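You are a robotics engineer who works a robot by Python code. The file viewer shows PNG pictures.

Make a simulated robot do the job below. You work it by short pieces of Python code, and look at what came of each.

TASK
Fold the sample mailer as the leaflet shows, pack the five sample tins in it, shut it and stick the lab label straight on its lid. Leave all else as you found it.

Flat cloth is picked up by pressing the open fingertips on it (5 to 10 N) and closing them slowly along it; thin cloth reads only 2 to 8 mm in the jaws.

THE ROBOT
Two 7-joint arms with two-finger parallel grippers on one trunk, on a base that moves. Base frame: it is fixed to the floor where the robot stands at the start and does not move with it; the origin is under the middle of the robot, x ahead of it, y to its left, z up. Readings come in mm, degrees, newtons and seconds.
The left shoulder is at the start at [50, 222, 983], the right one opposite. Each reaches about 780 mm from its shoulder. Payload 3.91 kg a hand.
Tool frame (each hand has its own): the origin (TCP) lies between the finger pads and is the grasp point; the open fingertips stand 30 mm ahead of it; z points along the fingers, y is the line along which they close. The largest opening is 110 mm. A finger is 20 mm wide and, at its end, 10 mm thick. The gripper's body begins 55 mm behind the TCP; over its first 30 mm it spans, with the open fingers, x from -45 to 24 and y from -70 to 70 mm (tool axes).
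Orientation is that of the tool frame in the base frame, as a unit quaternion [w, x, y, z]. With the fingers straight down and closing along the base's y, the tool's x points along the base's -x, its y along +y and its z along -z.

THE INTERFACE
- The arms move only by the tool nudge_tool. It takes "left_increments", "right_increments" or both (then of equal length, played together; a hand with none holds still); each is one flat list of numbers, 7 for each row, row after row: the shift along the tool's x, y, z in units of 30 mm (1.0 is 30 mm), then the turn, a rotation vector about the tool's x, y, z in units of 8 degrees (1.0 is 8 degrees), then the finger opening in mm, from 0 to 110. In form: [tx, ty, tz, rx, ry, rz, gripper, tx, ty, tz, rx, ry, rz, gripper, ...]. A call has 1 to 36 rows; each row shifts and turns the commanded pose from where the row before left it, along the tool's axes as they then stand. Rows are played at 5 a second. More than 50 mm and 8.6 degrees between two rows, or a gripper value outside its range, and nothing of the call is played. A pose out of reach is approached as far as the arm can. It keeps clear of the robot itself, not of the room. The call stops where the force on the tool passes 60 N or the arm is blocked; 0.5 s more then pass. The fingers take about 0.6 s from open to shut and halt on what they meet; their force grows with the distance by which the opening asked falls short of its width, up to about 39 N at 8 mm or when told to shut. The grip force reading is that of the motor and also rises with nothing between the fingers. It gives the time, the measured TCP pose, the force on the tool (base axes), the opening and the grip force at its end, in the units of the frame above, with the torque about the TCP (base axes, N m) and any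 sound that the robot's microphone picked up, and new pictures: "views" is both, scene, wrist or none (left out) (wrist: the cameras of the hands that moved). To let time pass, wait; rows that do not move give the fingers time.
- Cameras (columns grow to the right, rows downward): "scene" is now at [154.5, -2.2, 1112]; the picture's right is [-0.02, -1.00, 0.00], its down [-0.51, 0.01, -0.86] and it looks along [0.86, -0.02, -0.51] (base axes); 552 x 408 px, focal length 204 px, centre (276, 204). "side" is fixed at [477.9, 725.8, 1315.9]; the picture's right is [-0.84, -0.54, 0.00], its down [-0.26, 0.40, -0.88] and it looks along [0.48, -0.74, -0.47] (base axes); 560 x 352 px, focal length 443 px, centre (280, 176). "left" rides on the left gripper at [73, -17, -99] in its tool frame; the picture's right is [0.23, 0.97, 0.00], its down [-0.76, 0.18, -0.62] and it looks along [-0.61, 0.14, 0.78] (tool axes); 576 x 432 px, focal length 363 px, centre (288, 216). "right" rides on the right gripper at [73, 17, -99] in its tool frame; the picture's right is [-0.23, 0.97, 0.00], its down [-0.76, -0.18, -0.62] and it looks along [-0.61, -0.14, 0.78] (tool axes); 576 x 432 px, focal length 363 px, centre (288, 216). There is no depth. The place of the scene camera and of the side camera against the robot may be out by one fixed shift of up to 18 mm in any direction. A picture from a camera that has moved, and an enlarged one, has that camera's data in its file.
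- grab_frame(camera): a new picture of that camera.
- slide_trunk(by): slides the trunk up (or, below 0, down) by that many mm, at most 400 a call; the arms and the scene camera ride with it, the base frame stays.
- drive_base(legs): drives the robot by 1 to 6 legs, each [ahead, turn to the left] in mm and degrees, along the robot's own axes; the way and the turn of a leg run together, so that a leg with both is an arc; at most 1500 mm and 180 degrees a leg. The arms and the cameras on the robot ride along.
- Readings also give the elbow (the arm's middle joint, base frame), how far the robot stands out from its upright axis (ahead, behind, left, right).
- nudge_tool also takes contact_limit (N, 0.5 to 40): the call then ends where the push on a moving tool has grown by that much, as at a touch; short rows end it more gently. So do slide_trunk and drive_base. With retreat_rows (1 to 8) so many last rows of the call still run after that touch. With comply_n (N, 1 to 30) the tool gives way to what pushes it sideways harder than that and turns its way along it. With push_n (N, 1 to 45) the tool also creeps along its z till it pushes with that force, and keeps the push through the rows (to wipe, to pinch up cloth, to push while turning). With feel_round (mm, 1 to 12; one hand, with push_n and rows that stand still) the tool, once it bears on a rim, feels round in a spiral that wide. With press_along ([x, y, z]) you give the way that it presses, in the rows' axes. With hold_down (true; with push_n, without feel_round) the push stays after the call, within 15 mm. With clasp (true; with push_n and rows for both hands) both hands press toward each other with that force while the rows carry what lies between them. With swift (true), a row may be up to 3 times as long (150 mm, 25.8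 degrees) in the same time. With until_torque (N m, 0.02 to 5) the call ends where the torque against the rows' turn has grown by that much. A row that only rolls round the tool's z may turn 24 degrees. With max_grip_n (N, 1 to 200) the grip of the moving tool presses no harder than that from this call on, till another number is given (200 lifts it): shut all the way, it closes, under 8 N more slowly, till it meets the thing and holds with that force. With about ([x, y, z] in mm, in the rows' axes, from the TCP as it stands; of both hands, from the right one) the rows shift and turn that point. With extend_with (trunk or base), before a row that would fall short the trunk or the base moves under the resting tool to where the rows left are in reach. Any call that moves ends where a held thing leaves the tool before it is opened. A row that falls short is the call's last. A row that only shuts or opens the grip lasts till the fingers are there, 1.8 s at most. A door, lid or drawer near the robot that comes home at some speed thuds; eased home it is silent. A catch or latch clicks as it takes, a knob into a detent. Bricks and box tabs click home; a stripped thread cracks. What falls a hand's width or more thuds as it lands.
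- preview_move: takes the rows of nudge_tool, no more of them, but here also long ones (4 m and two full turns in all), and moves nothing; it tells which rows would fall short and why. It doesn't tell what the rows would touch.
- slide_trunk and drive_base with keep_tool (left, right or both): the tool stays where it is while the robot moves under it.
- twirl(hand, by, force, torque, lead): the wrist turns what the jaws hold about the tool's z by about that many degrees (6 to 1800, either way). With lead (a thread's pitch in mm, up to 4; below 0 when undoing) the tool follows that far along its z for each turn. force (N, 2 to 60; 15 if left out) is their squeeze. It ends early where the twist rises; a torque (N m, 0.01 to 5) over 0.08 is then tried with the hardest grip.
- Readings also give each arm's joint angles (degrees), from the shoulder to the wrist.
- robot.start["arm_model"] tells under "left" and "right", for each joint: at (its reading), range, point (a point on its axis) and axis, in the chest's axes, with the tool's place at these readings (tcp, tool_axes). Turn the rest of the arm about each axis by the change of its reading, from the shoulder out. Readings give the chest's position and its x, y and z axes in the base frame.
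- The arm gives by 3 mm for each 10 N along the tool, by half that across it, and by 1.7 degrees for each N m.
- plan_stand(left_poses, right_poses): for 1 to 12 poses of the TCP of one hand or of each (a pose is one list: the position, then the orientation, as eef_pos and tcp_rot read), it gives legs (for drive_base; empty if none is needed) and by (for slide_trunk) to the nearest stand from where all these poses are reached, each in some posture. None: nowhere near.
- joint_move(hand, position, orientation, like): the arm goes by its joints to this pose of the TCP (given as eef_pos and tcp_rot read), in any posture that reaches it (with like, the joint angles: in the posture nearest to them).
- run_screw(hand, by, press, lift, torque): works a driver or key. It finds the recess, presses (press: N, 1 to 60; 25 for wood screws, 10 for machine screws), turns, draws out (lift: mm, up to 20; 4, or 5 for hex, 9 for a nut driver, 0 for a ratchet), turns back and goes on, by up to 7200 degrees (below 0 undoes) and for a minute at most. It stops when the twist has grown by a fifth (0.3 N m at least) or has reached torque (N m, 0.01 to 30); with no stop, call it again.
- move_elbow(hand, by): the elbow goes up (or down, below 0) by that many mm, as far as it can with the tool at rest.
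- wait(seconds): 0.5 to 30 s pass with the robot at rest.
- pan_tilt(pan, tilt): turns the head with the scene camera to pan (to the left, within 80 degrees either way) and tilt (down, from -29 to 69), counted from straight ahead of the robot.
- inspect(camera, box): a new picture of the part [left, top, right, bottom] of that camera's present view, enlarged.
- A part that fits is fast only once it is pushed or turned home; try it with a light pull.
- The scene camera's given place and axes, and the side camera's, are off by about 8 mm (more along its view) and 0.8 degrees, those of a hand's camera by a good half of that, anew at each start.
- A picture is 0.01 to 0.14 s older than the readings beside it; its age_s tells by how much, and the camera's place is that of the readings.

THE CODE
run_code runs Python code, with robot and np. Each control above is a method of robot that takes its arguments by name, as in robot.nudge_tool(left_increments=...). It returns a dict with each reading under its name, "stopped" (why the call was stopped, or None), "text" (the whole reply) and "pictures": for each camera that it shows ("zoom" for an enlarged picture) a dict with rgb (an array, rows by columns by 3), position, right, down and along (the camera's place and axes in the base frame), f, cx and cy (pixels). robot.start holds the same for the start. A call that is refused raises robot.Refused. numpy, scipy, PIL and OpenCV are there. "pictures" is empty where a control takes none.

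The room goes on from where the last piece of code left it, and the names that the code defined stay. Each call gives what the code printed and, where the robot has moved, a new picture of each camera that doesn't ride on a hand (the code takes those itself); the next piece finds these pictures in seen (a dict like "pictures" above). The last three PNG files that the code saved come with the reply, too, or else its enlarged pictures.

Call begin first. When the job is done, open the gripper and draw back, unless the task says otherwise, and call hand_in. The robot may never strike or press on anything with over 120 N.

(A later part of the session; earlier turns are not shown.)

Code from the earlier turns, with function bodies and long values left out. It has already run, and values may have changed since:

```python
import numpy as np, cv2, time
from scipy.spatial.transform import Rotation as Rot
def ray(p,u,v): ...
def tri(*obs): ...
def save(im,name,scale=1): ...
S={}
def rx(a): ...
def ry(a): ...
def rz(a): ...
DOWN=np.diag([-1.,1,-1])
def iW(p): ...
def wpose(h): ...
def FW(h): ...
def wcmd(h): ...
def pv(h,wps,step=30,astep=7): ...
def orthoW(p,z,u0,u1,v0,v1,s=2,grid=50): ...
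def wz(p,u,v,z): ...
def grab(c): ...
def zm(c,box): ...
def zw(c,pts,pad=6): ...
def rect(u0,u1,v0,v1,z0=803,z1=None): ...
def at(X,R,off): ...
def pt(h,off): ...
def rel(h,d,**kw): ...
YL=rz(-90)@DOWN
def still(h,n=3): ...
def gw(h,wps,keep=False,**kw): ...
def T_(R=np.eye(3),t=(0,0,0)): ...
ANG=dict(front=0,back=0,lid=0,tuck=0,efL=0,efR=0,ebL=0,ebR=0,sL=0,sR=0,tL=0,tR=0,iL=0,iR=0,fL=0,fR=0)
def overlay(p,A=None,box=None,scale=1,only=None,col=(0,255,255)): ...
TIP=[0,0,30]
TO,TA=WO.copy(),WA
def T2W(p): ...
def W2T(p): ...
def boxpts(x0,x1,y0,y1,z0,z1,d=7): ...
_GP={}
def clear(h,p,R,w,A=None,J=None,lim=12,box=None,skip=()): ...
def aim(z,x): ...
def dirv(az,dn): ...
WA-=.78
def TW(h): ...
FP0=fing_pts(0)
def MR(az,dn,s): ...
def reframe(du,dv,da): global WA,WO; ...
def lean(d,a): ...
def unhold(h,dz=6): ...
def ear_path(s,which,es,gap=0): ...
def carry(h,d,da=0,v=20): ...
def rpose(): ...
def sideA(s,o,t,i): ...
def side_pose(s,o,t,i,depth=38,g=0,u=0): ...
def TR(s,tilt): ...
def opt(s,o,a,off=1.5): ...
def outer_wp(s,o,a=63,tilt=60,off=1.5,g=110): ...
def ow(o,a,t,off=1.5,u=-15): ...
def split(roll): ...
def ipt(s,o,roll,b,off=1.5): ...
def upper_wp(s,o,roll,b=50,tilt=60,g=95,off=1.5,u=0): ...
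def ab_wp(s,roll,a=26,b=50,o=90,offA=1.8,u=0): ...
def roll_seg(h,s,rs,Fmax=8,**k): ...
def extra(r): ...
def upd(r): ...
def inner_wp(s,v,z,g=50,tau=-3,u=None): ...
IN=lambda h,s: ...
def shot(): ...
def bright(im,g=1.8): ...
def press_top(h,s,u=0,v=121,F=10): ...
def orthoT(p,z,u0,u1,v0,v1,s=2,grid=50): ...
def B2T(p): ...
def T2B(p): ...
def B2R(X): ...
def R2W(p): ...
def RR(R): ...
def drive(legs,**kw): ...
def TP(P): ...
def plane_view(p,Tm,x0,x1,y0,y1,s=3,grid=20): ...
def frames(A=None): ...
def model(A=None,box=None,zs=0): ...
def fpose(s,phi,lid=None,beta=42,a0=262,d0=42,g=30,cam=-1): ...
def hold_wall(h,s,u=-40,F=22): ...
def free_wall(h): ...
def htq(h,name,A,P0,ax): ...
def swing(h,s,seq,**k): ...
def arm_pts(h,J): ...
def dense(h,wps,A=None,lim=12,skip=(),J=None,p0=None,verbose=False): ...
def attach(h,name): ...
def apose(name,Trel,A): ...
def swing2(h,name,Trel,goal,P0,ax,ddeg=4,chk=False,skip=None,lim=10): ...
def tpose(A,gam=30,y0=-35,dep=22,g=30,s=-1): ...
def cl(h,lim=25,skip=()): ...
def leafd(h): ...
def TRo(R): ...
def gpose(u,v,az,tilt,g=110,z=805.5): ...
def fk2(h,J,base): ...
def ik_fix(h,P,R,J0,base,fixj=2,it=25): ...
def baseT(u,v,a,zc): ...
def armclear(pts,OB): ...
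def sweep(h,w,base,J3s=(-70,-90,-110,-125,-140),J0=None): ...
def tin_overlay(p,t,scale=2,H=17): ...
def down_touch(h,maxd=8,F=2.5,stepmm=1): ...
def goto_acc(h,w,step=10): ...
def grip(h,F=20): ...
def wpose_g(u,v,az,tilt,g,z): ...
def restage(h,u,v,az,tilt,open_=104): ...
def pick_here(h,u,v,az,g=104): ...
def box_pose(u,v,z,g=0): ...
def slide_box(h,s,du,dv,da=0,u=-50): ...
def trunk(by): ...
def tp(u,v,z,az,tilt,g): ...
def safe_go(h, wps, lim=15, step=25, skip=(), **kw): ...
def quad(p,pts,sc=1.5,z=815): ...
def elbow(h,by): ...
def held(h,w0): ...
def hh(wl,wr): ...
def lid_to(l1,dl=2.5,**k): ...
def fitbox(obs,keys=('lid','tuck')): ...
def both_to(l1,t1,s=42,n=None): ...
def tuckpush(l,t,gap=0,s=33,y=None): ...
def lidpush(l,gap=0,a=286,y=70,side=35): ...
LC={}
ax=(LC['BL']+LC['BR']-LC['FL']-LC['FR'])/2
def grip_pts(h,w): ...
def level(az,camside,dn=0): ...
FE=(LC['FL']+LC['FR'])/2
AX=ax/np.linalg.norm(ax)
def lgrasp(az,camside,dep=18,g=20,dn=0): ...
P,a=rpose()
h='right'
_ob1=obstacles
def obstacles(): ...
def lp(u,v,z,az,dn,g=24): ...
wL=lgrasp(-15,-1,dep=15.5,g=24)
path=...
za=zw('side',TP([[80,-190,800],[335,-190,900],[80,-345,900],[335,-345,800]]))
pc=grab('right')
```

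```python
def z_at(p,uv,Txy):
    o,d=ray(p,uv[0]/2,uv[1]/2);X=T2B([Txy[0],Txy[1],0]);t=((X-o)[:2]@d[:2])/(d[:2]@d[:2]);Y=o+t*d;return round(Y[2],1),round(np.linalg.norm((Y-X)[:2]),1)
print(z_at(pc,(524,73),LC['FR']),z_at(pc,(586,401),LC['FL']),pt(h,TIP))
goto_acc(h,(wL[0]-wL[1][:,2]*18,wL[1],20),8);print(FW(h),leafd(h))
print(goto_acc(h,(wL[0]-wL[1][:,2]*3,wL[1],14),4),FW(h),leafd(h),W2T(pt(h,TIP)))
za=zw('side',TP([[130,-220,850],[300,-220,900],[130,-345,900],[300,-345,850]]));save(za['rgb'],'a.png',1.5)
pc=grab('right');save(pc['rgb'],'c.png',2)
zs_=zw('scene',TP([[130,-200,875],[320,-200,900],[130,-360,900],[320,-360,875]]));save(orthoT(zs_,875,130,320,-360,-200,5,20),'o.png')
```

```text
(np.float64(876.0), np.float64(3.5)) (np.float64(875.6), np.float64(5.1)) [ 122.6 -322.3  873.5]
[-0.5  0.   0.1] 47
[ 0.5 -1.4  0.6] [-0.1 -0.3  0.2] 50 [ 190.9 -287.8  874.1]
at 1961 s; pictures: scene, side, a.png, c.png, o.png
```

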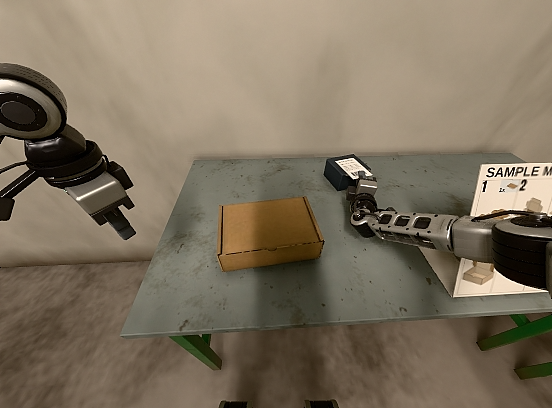

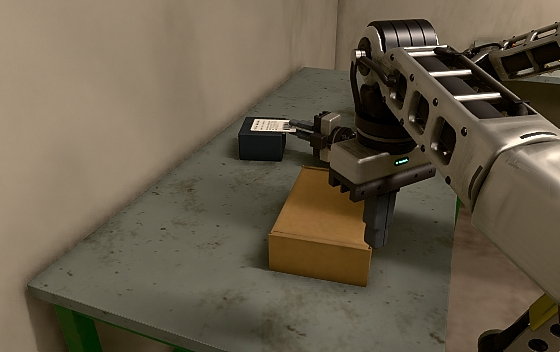

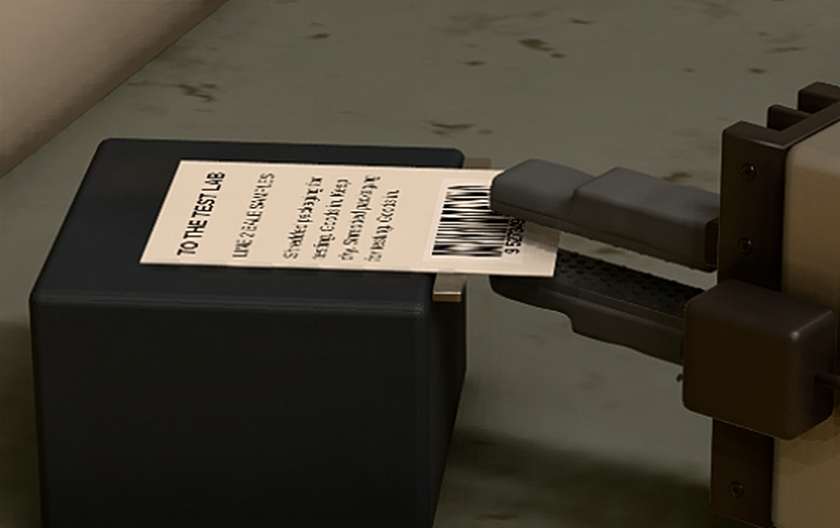

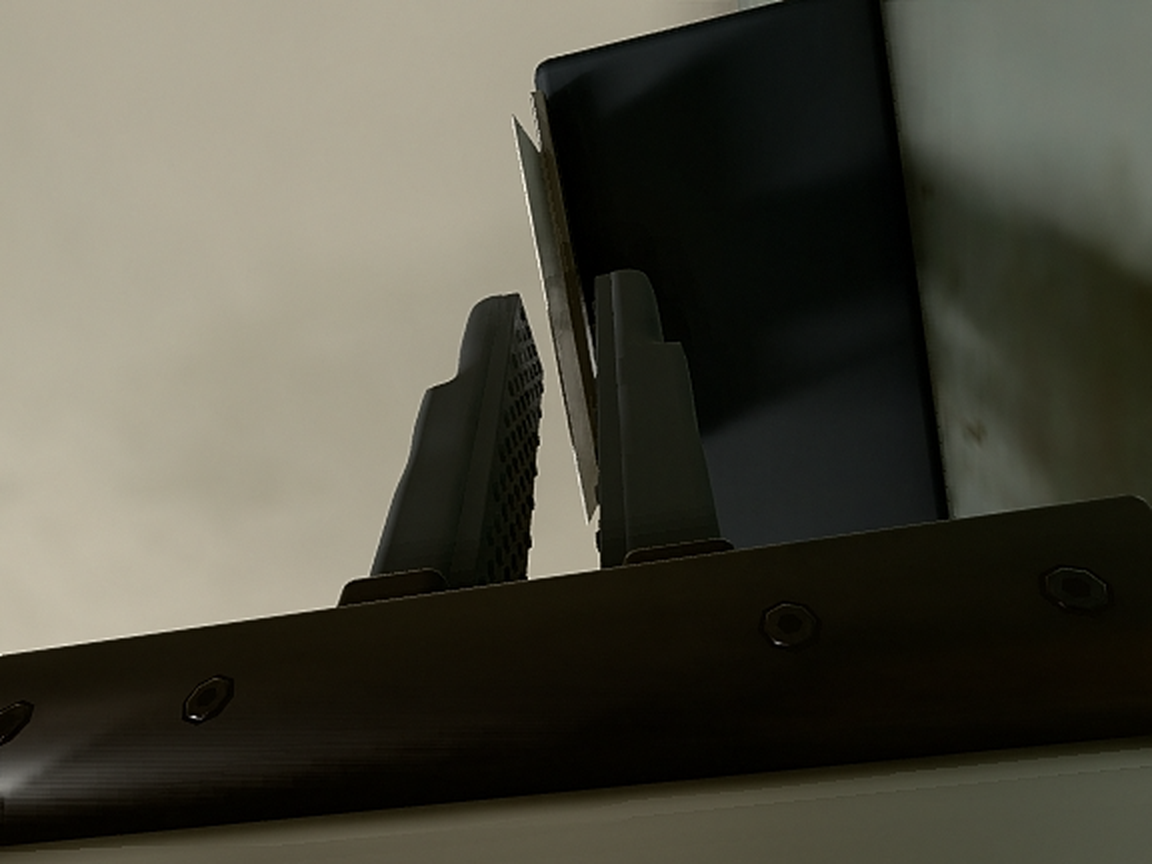

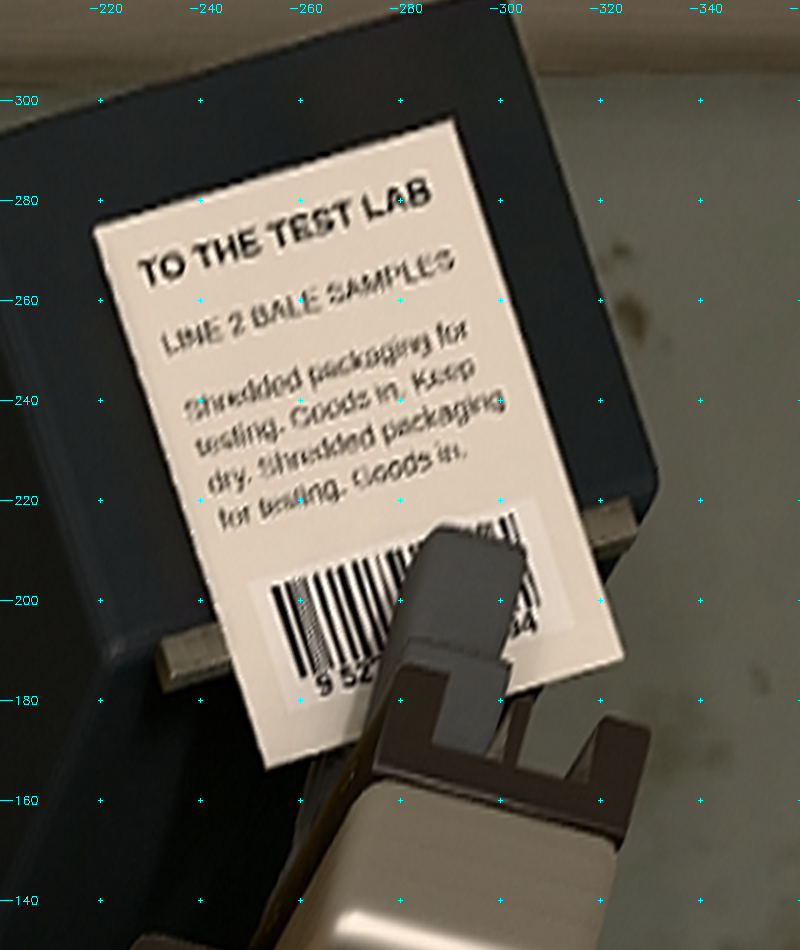

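```python
p0,R0=wcmd(h);gw(h,[(p0+R0[:,2]*2.5+[0,0,.8],R0,8)],keep=True,quiet=True,step=1);print(still(h),W2T(pt(h,TIP)))
gw(h,[(None,None,4)]*2+[(None,None,0)]*6,keep=True,quiet=True,max_grip_n=25);print(S[h+'_width'],S[h+'_grip_force'],still(h))
AXW=rz(TA-WA)@AX;AXW[2]=0
for i in range(5):
    r=rel(h,-AXW*1.5+[0,0,1.5],quiet=True);print(i,still(h),np.round(TW(h),2),r['stopped'],np.round(wpose(h)[0]-wcmd(h)[0],1))
    if np.linalg.norm(FW(h))>6: break
za=zw('side',TP([[130,-220,850],[300,-220,900],[130,-345,900],[300,-345,850]]));save(za['rgb'],'a.png',1.5)
pc=grab('right');save(pc['rgb'],'c.png',2)
```

```text
[-0.4  0.1  0.5] [ 193.9 -287.6  874.1]
0.2 22.9 [-0.7 -2.6  0.6]
0 [ 0.8 -0.8  0.4] [ 0.  0. -0.] None [-0.3  1.9  0.7]
1 [0.1 0.2 0.2] [0. 0. 0.] None [-0.8  1.4 -1.4]
2 [ 0.6  0.1 -0.2] [-0.  0.  0.] None [-1.6  1.9 -0.7]
3 [-0.6  0.5 -1.1] [-0. -0. -0.] None [-0.7  0.7  0.6]
4 [ 0.1  0.3 -0.4] [ 0. -0. -0.] None [-1.8  1.5  0.3]
at 1972 s; pictures: scene, side, a.png, c.png
```

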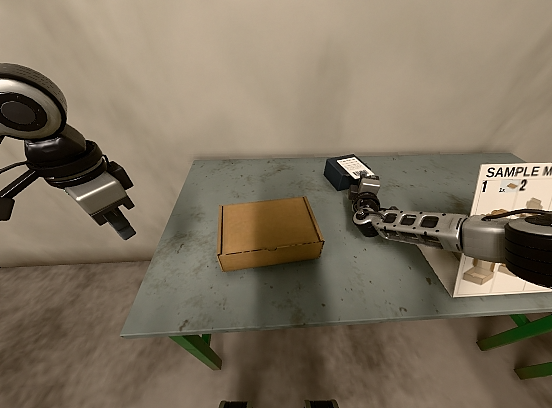

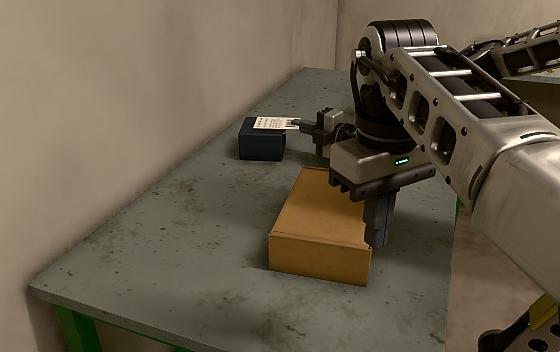

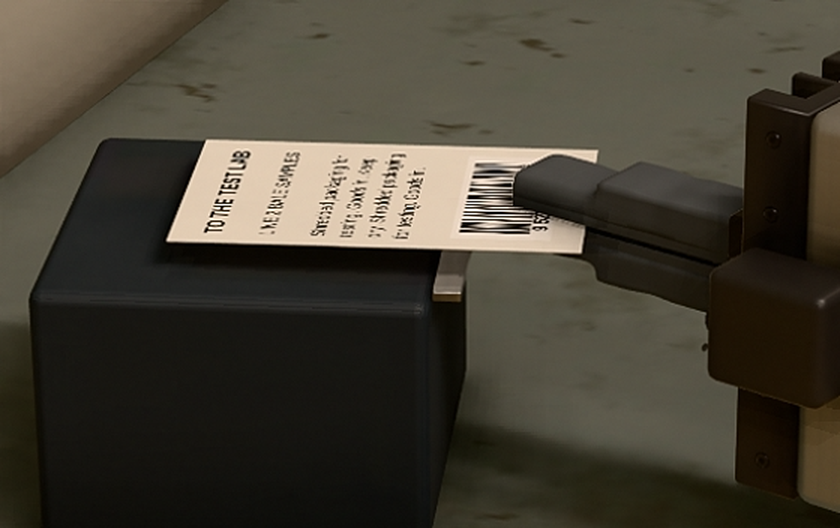

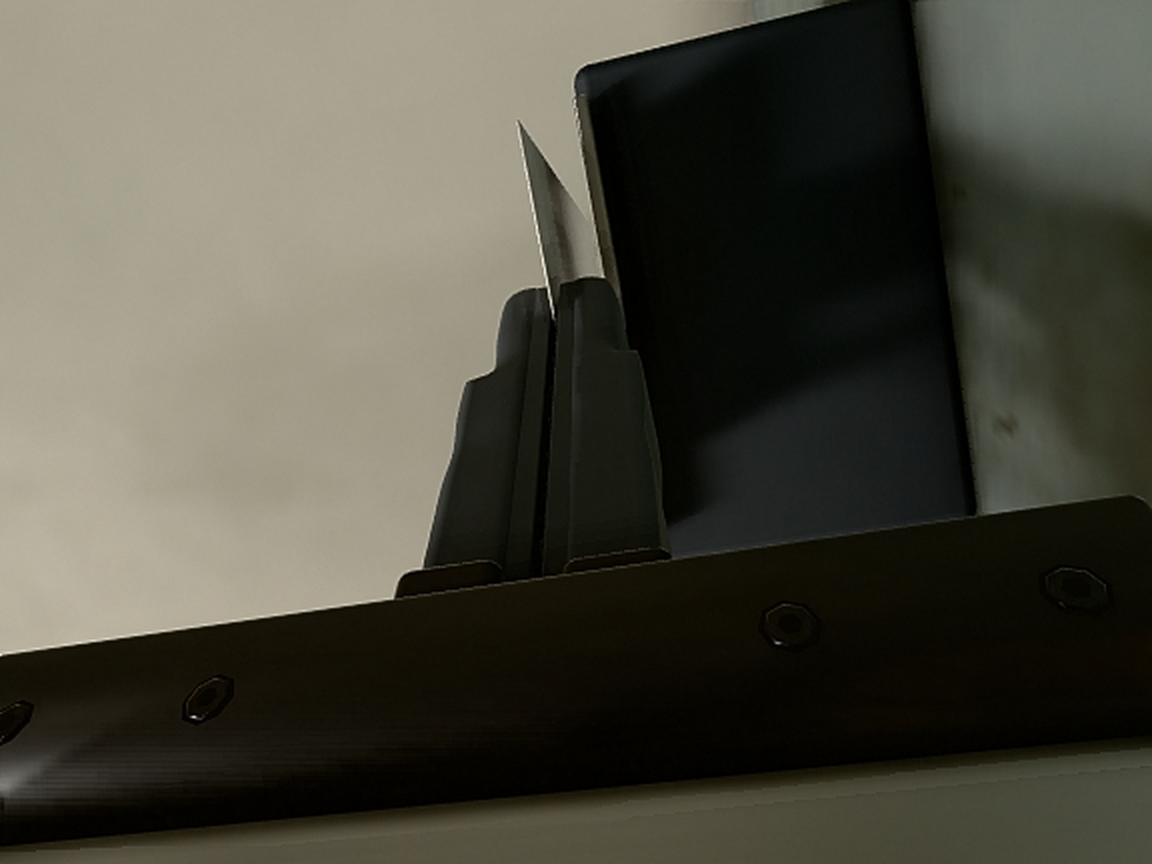

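```python
# label frame: origin centre, x toward far end, z up
Cn=T2W(sum(LC[k] for k in('FL','FR','BL','BR'))/4);Cn[2]=874.9
Tlab=T_(rz(TA-WA+17.8),Cn)
Ttool=T_(wL[1],wL[0]+[0,0,0.3]);Trel=np.linalg.inv(Tlab)@Ttool;print(np.round(Trel@[0,0,30,1],1))
def labpose(u,v,zfar,yaw=0,pitch=0,g=0):
    R=rz(yaw)@ry(pitch);far=np.array([u,v,0])+rz(yaw)@[57.4,0,0];far[2]=zfar
    M=T_(R,far-R@[57.4,0,0])@Trel;return (M[:3,3],M[:3,:3],g)
rel(h,-AXW*15+[0,0,45],quiet=True,step=10)
fin=labpose(0,-19,878.5,0,8);print(fin[0],fin[1][:,2])
path=[labpose(120,-210,945,5,4),labpose(40,-90,940,0,8),labpose(0,-19,925,0,8)]
dense(h,path+[fin],lim=12,verbose=True);pv(h,path+[fin])
```

```text
[-41.8  -0.3  -0.    1. ]
[-65.8  -3.1 895.8] [ 0.8 -0.5 -0.1]
0 [  52. -200.  954.] [ 49.  29. -78.  96. -34. -84.   3.]
1 [-26. -74. 957.] [ 23.   3. -60. 100. -61. -92. -22.]
2 [-66.  -3. 942.] [ 12. -10. -61.  93. -77. -89. -22.]
3 [-66.  -3. 896.] [ 10.  -9. -60.  85. -79. -87. -13.]
dense right {(3, 'body-front'): 8.0, (3, 'fing-front'): 4.0, (3, 'fing-lid'): 6.0, (3, 'fing-tuck'): 10.0, (3, 'body-lid'): 10.0, (3, 'body-tuck'): 10.0} J [ 10.  -9. -60.  85. -79. -87. -13.]
every row is in reach
at 1973 s; pictures: scene, side
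```

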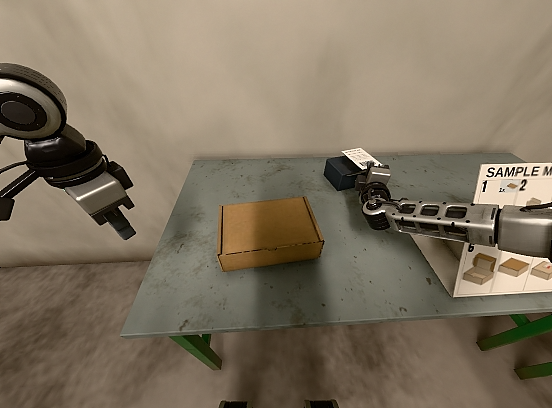

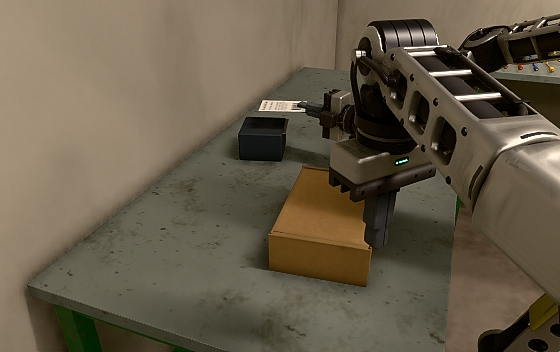

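```python
wl=[(R2W([150,500,980]),RR(rz(20)@DOWN),0)];dense('left',wl);gw('left',wl,quiet=True)
safe_go(h,path,lim=12,step=15)
print(goto_acc(h,path[-1]),np.round(B2T(S['right_elbow'])))
z1=zw('scene',rect(-100,100,-145,145,800,950));save(overlay(z1,scale=2,only=['lid','front','tL','tR']),'s.png')
z3=zw('side',rect(-130,100,-145,145,800,960));save(overlay(z3,scale=2,only=['lid','sL','tL','tR']),'sd.png')
```

```text
dense left {} J [ 62. 133. -81. 127.  98. -69.  15.]
[  93. -174.  952.] [  65.   29. -100.   96.  -21.  -91.   17.] leaf 101 [] [-0.6 -1.1  0.7]
[ -0. -65. 953.] [  55.   11.  -94.  100.  -27. -115.    3.] leaf 131 [] [-0.4  0.3 -0.1]
[-51.   1. 939.] [  40.   -1.  -87.   93.  -46. -115.   -8.] leaf 191 [] [-0.2  0.4 -0.6]
[ 1.4  0.5 -0.2] [-269. -193.  946.]
at 1986 s; pictures: scene, side, s.png, sd.png
```

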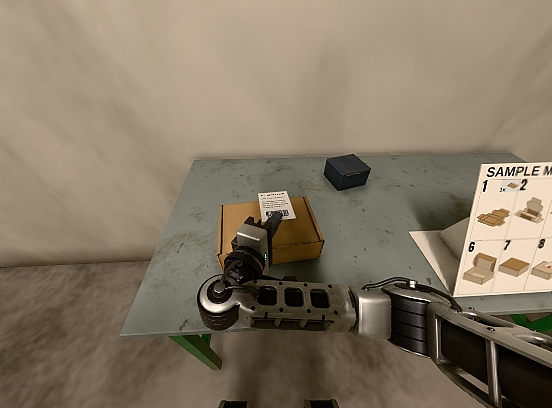

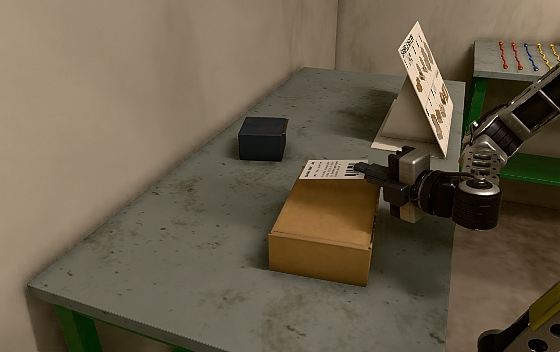

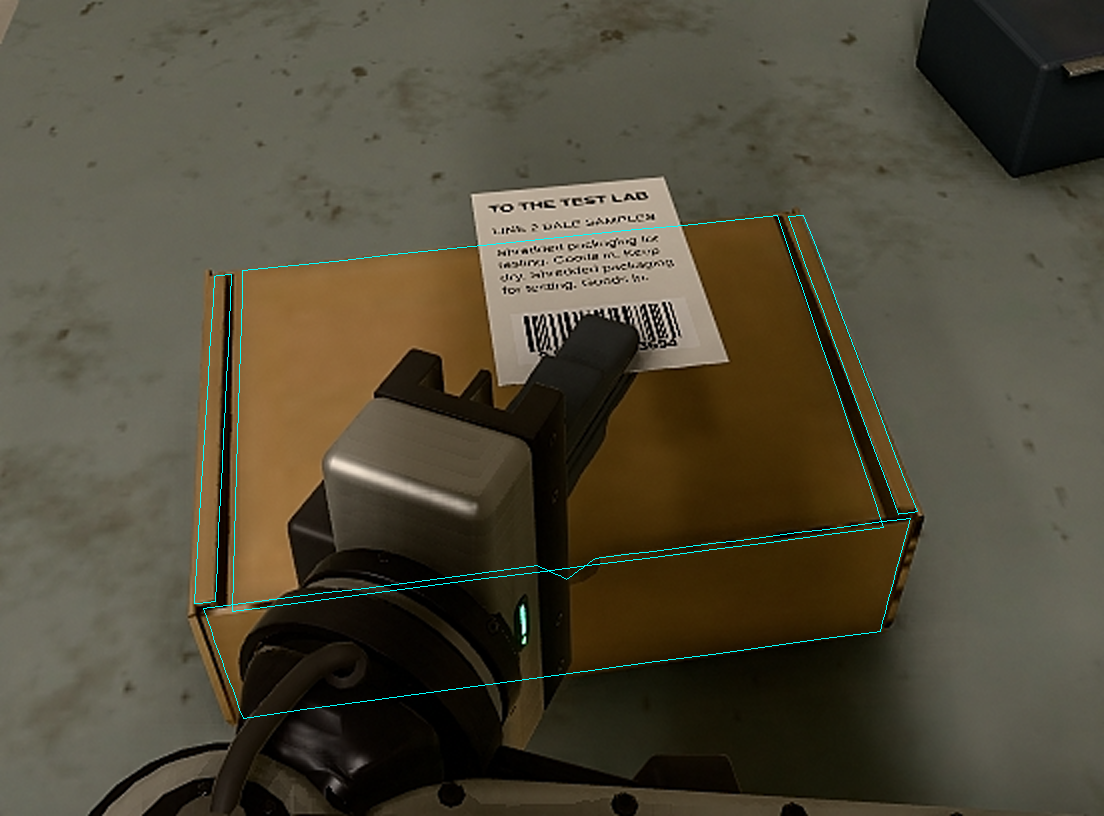

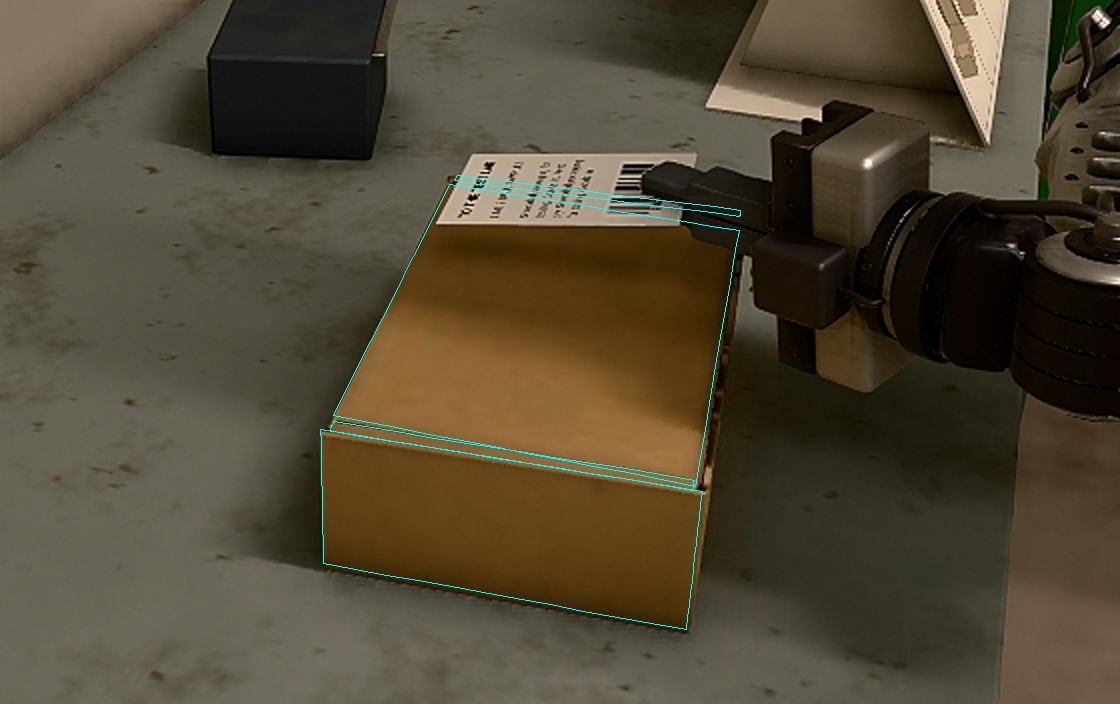

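```python
def labfit(pairs):
    C={}
    for nm,a,b in pairs:
        X,e=tri((z1,a[0]/2,a[1]/2),(z3,b[0]/2,b[1]/2));C[nm]=iW(X);print(nm,np.round(C[nm],1),e)
    ax=(C['BL']+C['BR']-C['FL']-C['FR'])/2;cr=(C['BL']+C['FL']-C['BR']-C['FR'])/2
    print('centre',np.round(sum(C.values())/4,1),'yaw(long) %.2f yaw(cross) %.2f pitch %.1f roll %.1f'%(np.degrees(np.arctan2(ax[1],ax[0])),np.degrees(np.arctan2(-cr[0],cr[1])),np.degrees(np.arctan2(-ax[2],np.hypot(*ax[:2]))),np.degrees(np.arctan2(cr[2],np.hypot(*cr[:2])))));return C
C=labfit([('BL',(472,194),(436,223)),('BR',(665,177),(472,153)),('FR',(729,362),(697,153)),('FL',(499,385),(680,226))])
p_,R_=wpose(h);Tm=T_(R_,p_)@np.linalg.inv(Trel);print('model centre',np.round(Tm[:3,3],1),np.round(Rot.from_matrix(Tm[:3,:3]).as_euler('ZYX',degrees=True),2))
for nm,a in (('FL',(188,614)),('FR',(923,517)),('BL',(208,271)),('BR',(798,210))): print(nm,np.round(wz(z1,a[0]/2,a[1]/2,878.5),1))
save(orthoW(z1,878,-100,100,-145,145,3.5,20),'o.png')
```

```text
BL [ 57.7  17.4 926.7] [0.3, 0.3]
BR [ 56.7 -58.8 926.9] [0.0, 0.0]
FR [-56.3 -58.3 942.4] [0.6, 0.6]
FL [-55.9  17.7 942.6] [1.2, 1.2]
centre [  0.5 -20.5 934.7] yaw(long) -0.22 yaw(cross) -0.53 pitch 7.9 roll 0.0
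model centre [ -0.8 -19.6 933.1] [-0.   8.   0.2]
FL [-83.5 127.4 878.5]
FR [ -82.3 -127.   878.5]
BL [ 81.1 128.5 878.5]
BR [  81.2 -124.1  878.5]
at 1986 s; pictures: o.png
```

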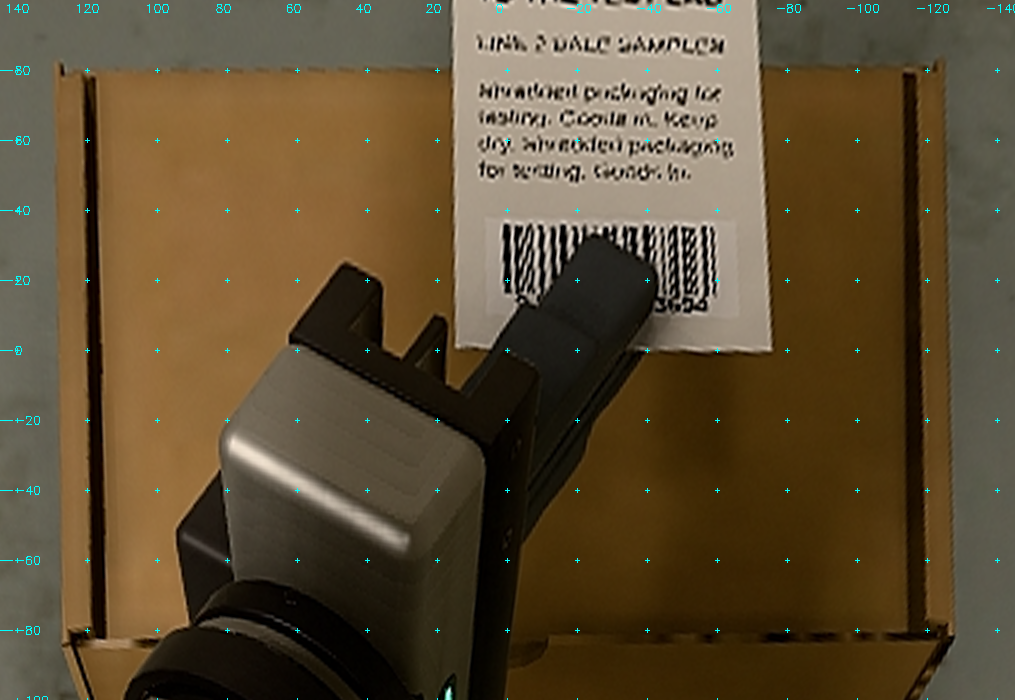

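```python
reframe(-0.9,1.2,0.4);ANG['lid']=92.2
def lab(zf,pitch=8,g=0): return labpose(-1.3,-18.1,zf,0.35,pitch,g)
elbow(h,-20)
for zf in (905,890):
    print(goto_acc(h,lab(zf),8),np.round(B2T(S['right_elbow'])),np.round(S['right_joint angles']),cl(h,10))
print(goto_acc(h,lab(883),3))
def labnow():
    p_,R_=wpose(h);Tm=T_(R_,p_)@np.linalg.inv(Trel);far=Tm[:3,:3]@[57.4,0,0]+Tm[:3,3]+[1.3,-.9,1.6]
    return np.round(far,1),np.round(Rot.from_matrix(Tm[:3,:3]).as_euler('ZYX',degrees=True),2)
print(labnow(),still(h),np.round(TW(h),3))
z1=zw('scene',rect(-100,100,-145,145,800,950));z3=zw('side',rect(-130,100,-100,60,850,930))
save(z1['rgb'],'s.png',2);save(z3['rgb'],'sd.png',2);save(grab('right')['rgb'],'r.png',2)
```

```text
elbow [-298. -185.  926.] [  31.   -2.  -79.   93.  -56. -108.  -14.] 206 ['body-front 17', 'body-lid 22', 'body-tuck 22']
[-1.2  0.3 -1.1] [-321. -182.  914.] [  26.   -3.  -75.   91.  -61. -103.  -13.] []
[ 0.8  0.8 -0.1] [-335. -179.  907.] [  22.   -3.  -74.   89.  -64. -100.  -12.] []
[ 0.9  1.  -0.1]
(array([ 56.6, -19.1, 884.5]), array([ 0.6,  8.1, -0.1])) [ 0.1 -0.4 -0.8] [-0. -0. -0.]
at 1991 s; pictures: scene, side, s.png, sd.png, r.png
```

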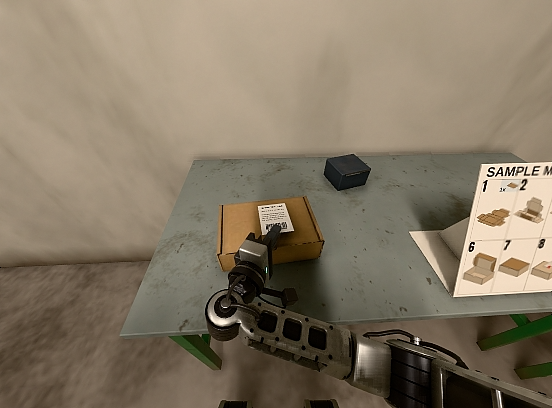

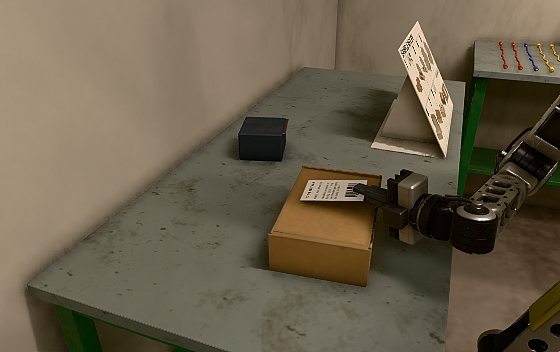

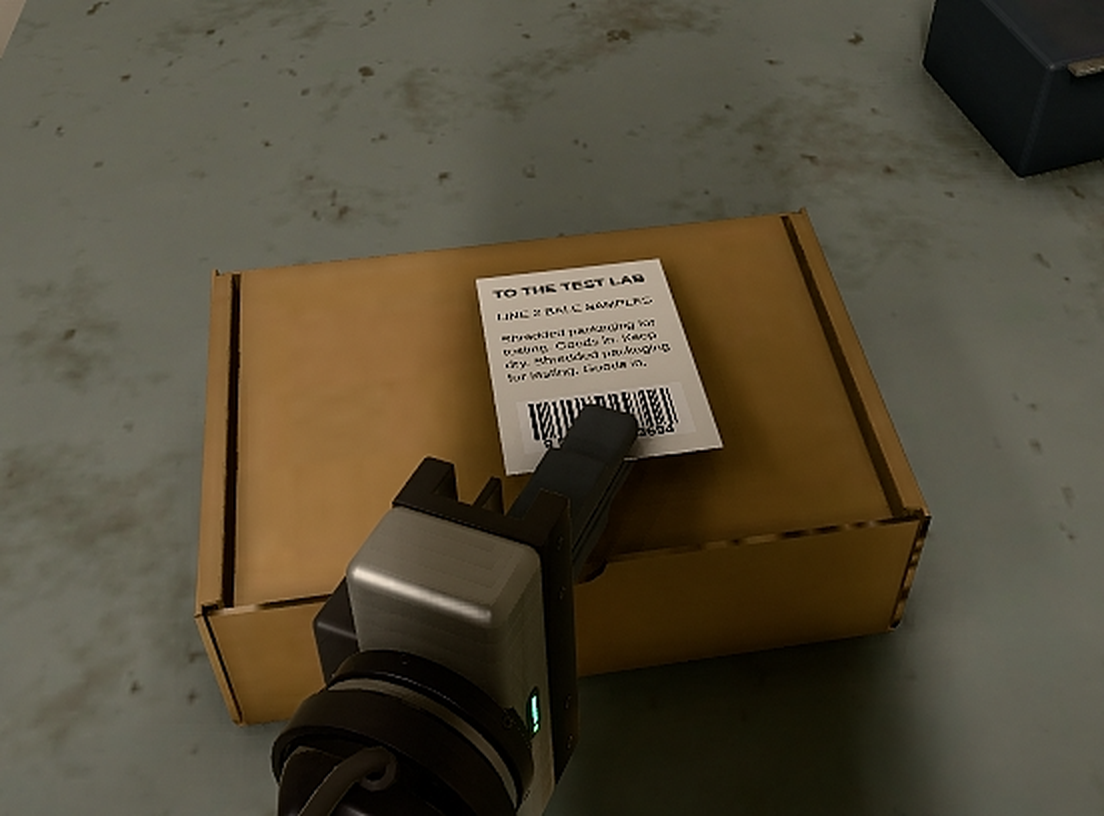

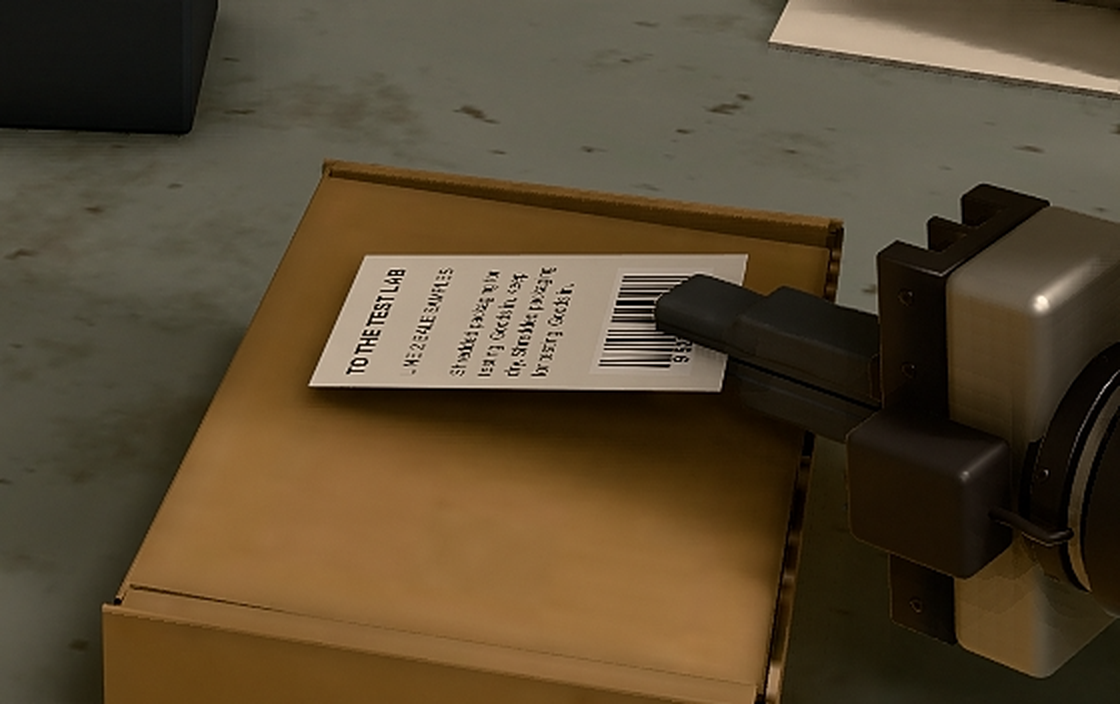

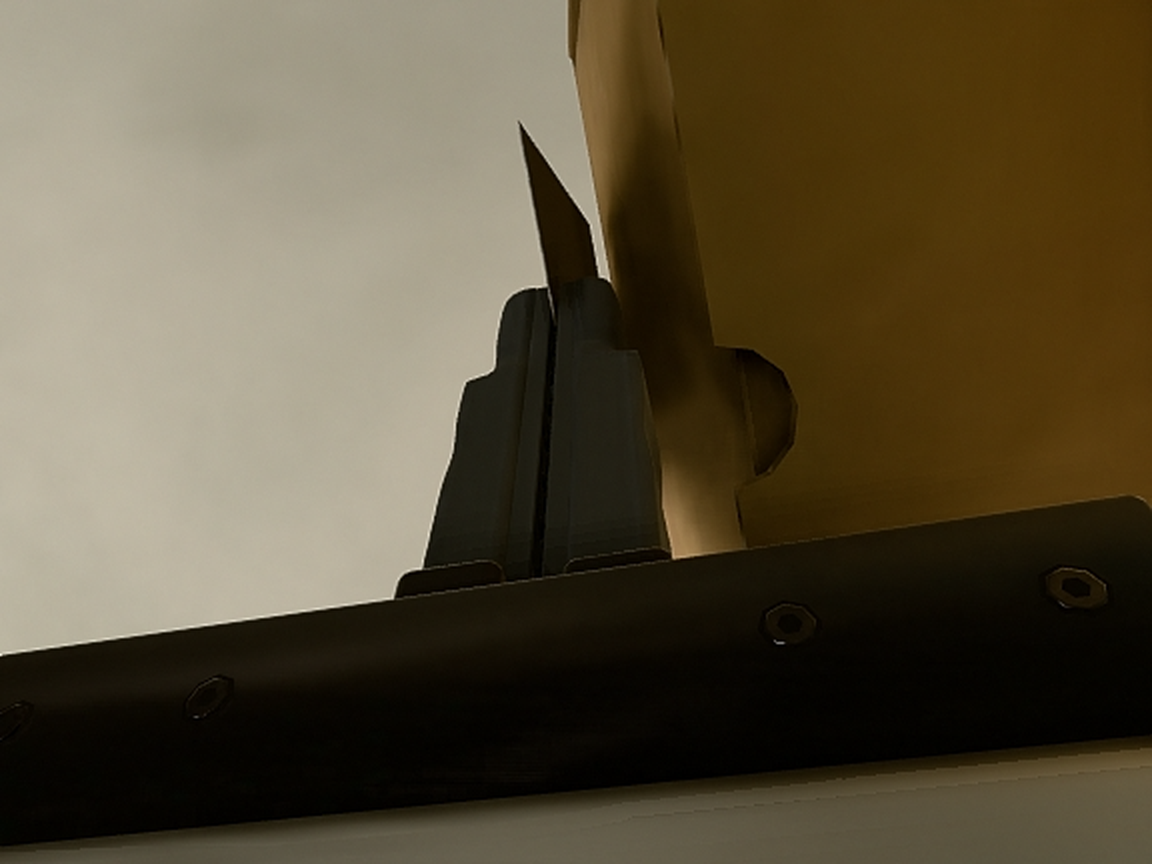

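```python
C=labfit([('BL',(476,279),(309,386)),('BR',(659,259),(366,255)),('FR',(722,447),(748,254)),('FL',(506,475),(721,391))])
for nm,a in (('FL',(195,614)),('FR',(930,517)),('BL',(215,271)),('BR',(805,210))): print(nm,np.round(wz(z1,a[0]/2,a[1]/2,878.5),1))
RL=rx(-20)@YL
def lpin(u,v,z,R=None):
    R=RL if R is None else R;Q=FP0@R.T;lo=Q[Q[:,2]<Q[:,2].min()+.6].mean(0);return (np.array([u,v,z])-[lo[0],lo[1],Q[:,2].min()],R,0)
wl=[(R2W([330,340,1030]),RR(rz(-40)@DOWN),0),lpin(46,90,980),lpin(46,-19,905)]
dense('left',wl+[lpin(46,-19,880)],lim=12,verbose=True);print([hh(w_,(*wcmd('right'),0)) for w_ in wl+[lpin(46,-19,880)]])
```

```text
BL [ 55.4  19.9 883.5] [0.5, 0.5]
BR [ 55.  -56.1 884.2] [0.2, 0.2]
FR [-57.8 -56.6 900.6] [0.5, 0.5]
FL [-57.7  19.2 899.7] [0.8, 0.8]
centre [ -1.3 -18.4 892. ] yaw(long) 0.32 yaw(cross) -0.17 pitch 8.2 roll -0.6
FL [-81.7 126.7 878.5]
FR [ -82.4 -127.7  878.5]
BL [ 82.8 126.6 878.5]
BR [  81.3 -126.   878.5]
0 [-103.  329. 1030.] [  61.   81.  -50.  125.   93. -101.    2.]
1 [  46.   91. 1012.] [ 84.  37. -79.  85.  96. -80. -34.]
2 [ 46. -18. 937.] [ 77.  19. -82.  72.  87. -73. -30.]
3 [ 46. -18. 912.] [ 74.  18. -81.  70.  85. -71. -32.]
dense left {(3, 'fing-lid'): 2.0} J [ 74.  18. -81.  70.  85. -71. -32.]
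[194, 121, 71, 63]
at 1991 s; pictures: none, as the robot has not moved
```

```python
gw('left',wl,quiet=True)
def tqm(h,n=3):
    T_s=[]
    for i in range(n): still(h);T_s.append(TW(h))
    return np.mean(T_s,0)
t0=tqm(h)
for i in range(10):
    rel(h,[0,0,-1],quiet=True);tq=tqm(h,2)-t0;print(labnow()[0],FW(h),np.round(tq,3))
    if abs(tq[1])>.05 or np.linalg.norm(FW(h))>2.5: break
save(zm('right',[220,30,400,250])['rgb'],'r.png',1.5)
z1=zw('scene',rect(-100,100,-145,145,800,950));save(z1['rgb'],'s.png',2)
```

```text
[ 58.1 -19.6 882.9] [-0.1 -0.3 -0.3] [-0. -0.  0.]
[ 56.5 -18.1 881.9] [ 0.1 -0.1 -0.2] [-0. -0.  0.]
[ 57.5 -19.7 880.9] [ 0.5 -0.1  0.4] [-0. -0.  0.]
[ 58.  -18.5 880.2] [ 0.2 -0.2 -0.2] [-0. -0. -0.]
[ 56.9 -19.5 878.7] [ 0.1 -0.1 -0.7] [ 0. -0.  0.]
[ 58.5 -19.7 878.4] [-0.1 -0.9  0.9] [ 0.  -0.1 -0. ]
at 2009 s; pictures: scene, side, r.png, s.png
```

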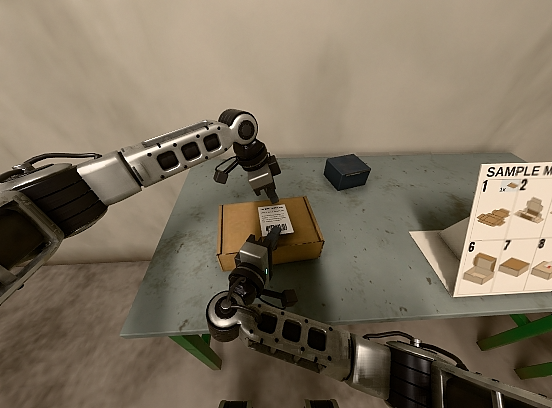

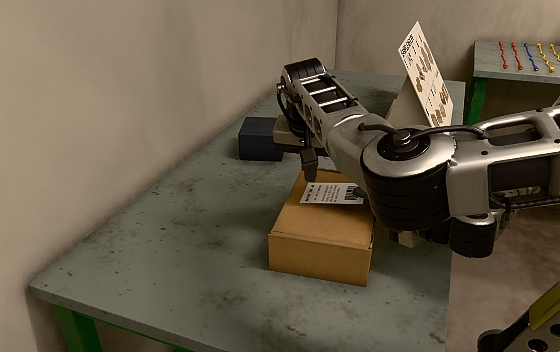

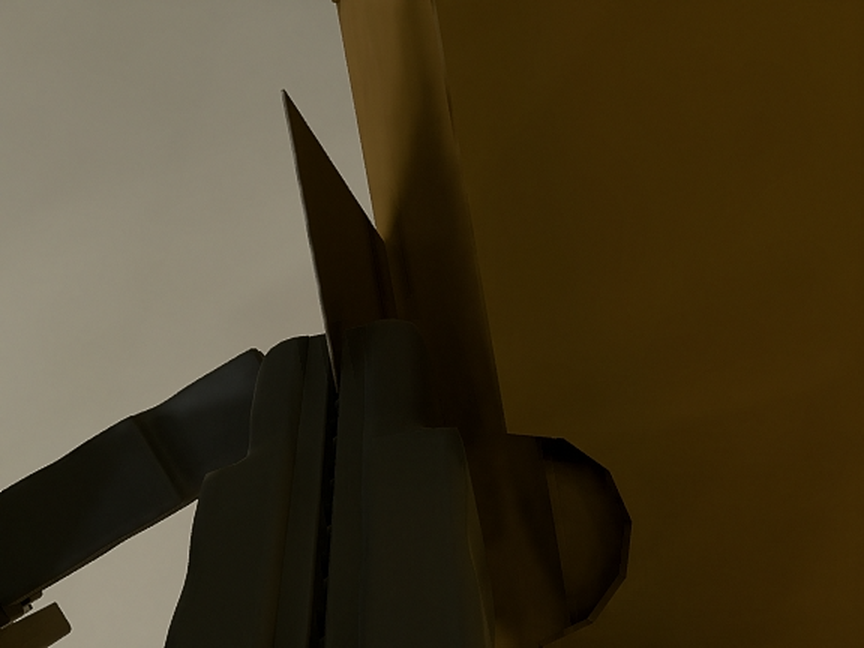

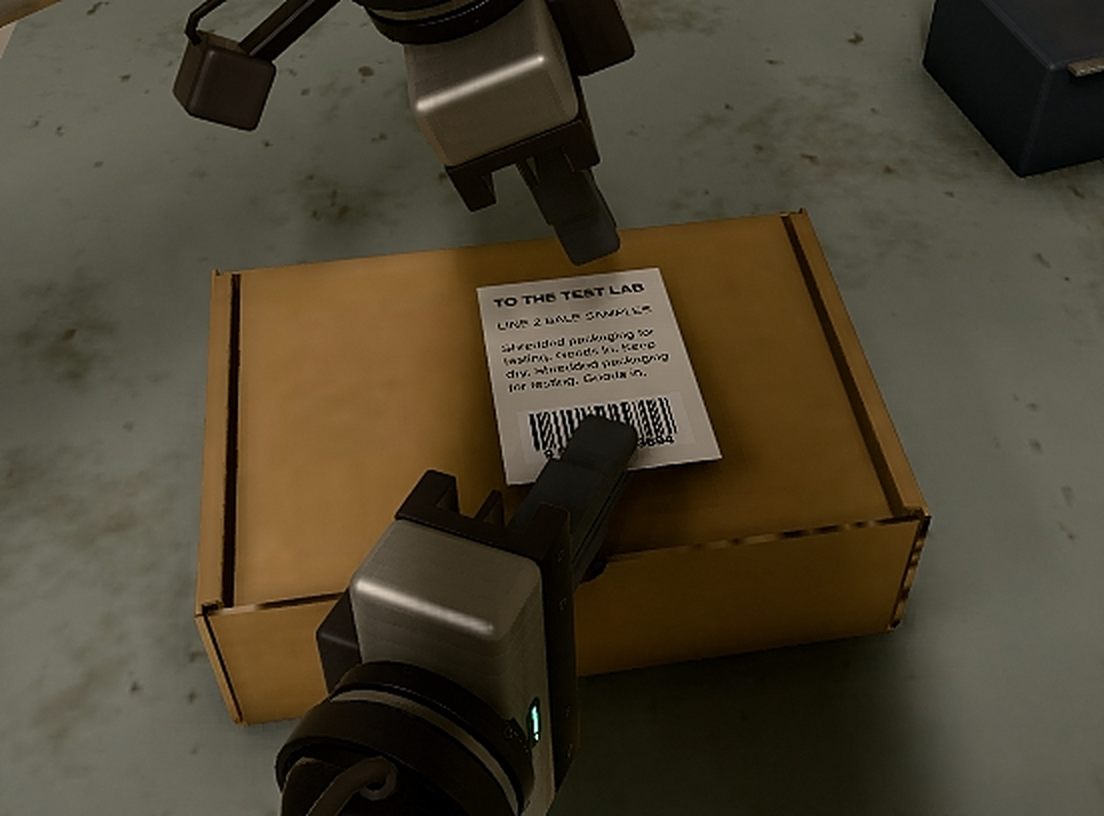

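```python
print(goto_acc('left',lpin(46,-19,886),6))
for i in range(12):
    rel('left',[0,0,-1],quiet=True);f=still('left');zt_=(FP0@wpose('left')[1].T+wpose('left')[0])[:,2].min();print(round(zt_,1),f,FW('right'))
    if f[2]>3.5: break
p0,R0=wcmd(h);gw(h,[(p0+[0,0,1],R0,5)]*4,keep=True,quiet=True,max_grip_n=200);print('opened',S[h+'_width'],still('left'),FW(h))
a_=zm('right',[220,30,400,250])['rgb']
for i in range(4):
    rel(h,[-4,0,0.3],quiet=True,step=2);print(i,still('left'),FW(h))
b_=zm('right',[220,30,400,250])['rgb']
save(np.hstack([a_,b_]),'r.png',1)
z1=zw('scene',rect(-100,100,-145,145,800,950));save(z1['rgb'],'s.png',2)
```

```text
[-1.1  1.6 -1.1]
886.0 [-0.1  0.  -1.1] [ 0.5 -0.1  0.2]
884.5 [-0.2 -0.1  0.3] [0.6 0.6 0.4]
884.5 [ 0.2 -0.2 -0.5] [-0.2 -0.1  0.1]
883.9 [-0.8 -0.5  1. ] [-0.1  0.   0.3]
882.0 [ 0.1  0.4 -0.6] [0.5 0.8 0.3]
882.1 [ 0.2  0.7 -0.3] [-0.7 -0.4  0.2]
881.1 [-0.4  0.4  0.3] [1.  0.4 0.7]
881.0 [-0.4 -0.9 -0.7] [-0.1  0.   0. ]
879.8 [0.2 0.3 1. ] [ 0.2  0.  -0.2]
879.8 [0.3 0.  0.4] [-1.   0.6  1.1]
879.5 [ 0.3 -1.2  3.9] [-0.3  0.6  0.5]
opened 4.0 [-1.5 -1.7  3.5] [ 0.3  0.6 -0.8]
0 [-1.7  0.9  4. ] [ 0.6  0.5 -0.1]
1 [-0.4  0.3  3.6] [ 0.2 -0.6 -0.9]
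2 [0.6 0.1 4.1] [ 0.5  0.3 -0.3]
3 [-0.2 -0.   4.1] [-0.2 -0.1 -0.4]
at 2031 s; pictures: scene, side, r.png, s.png
```

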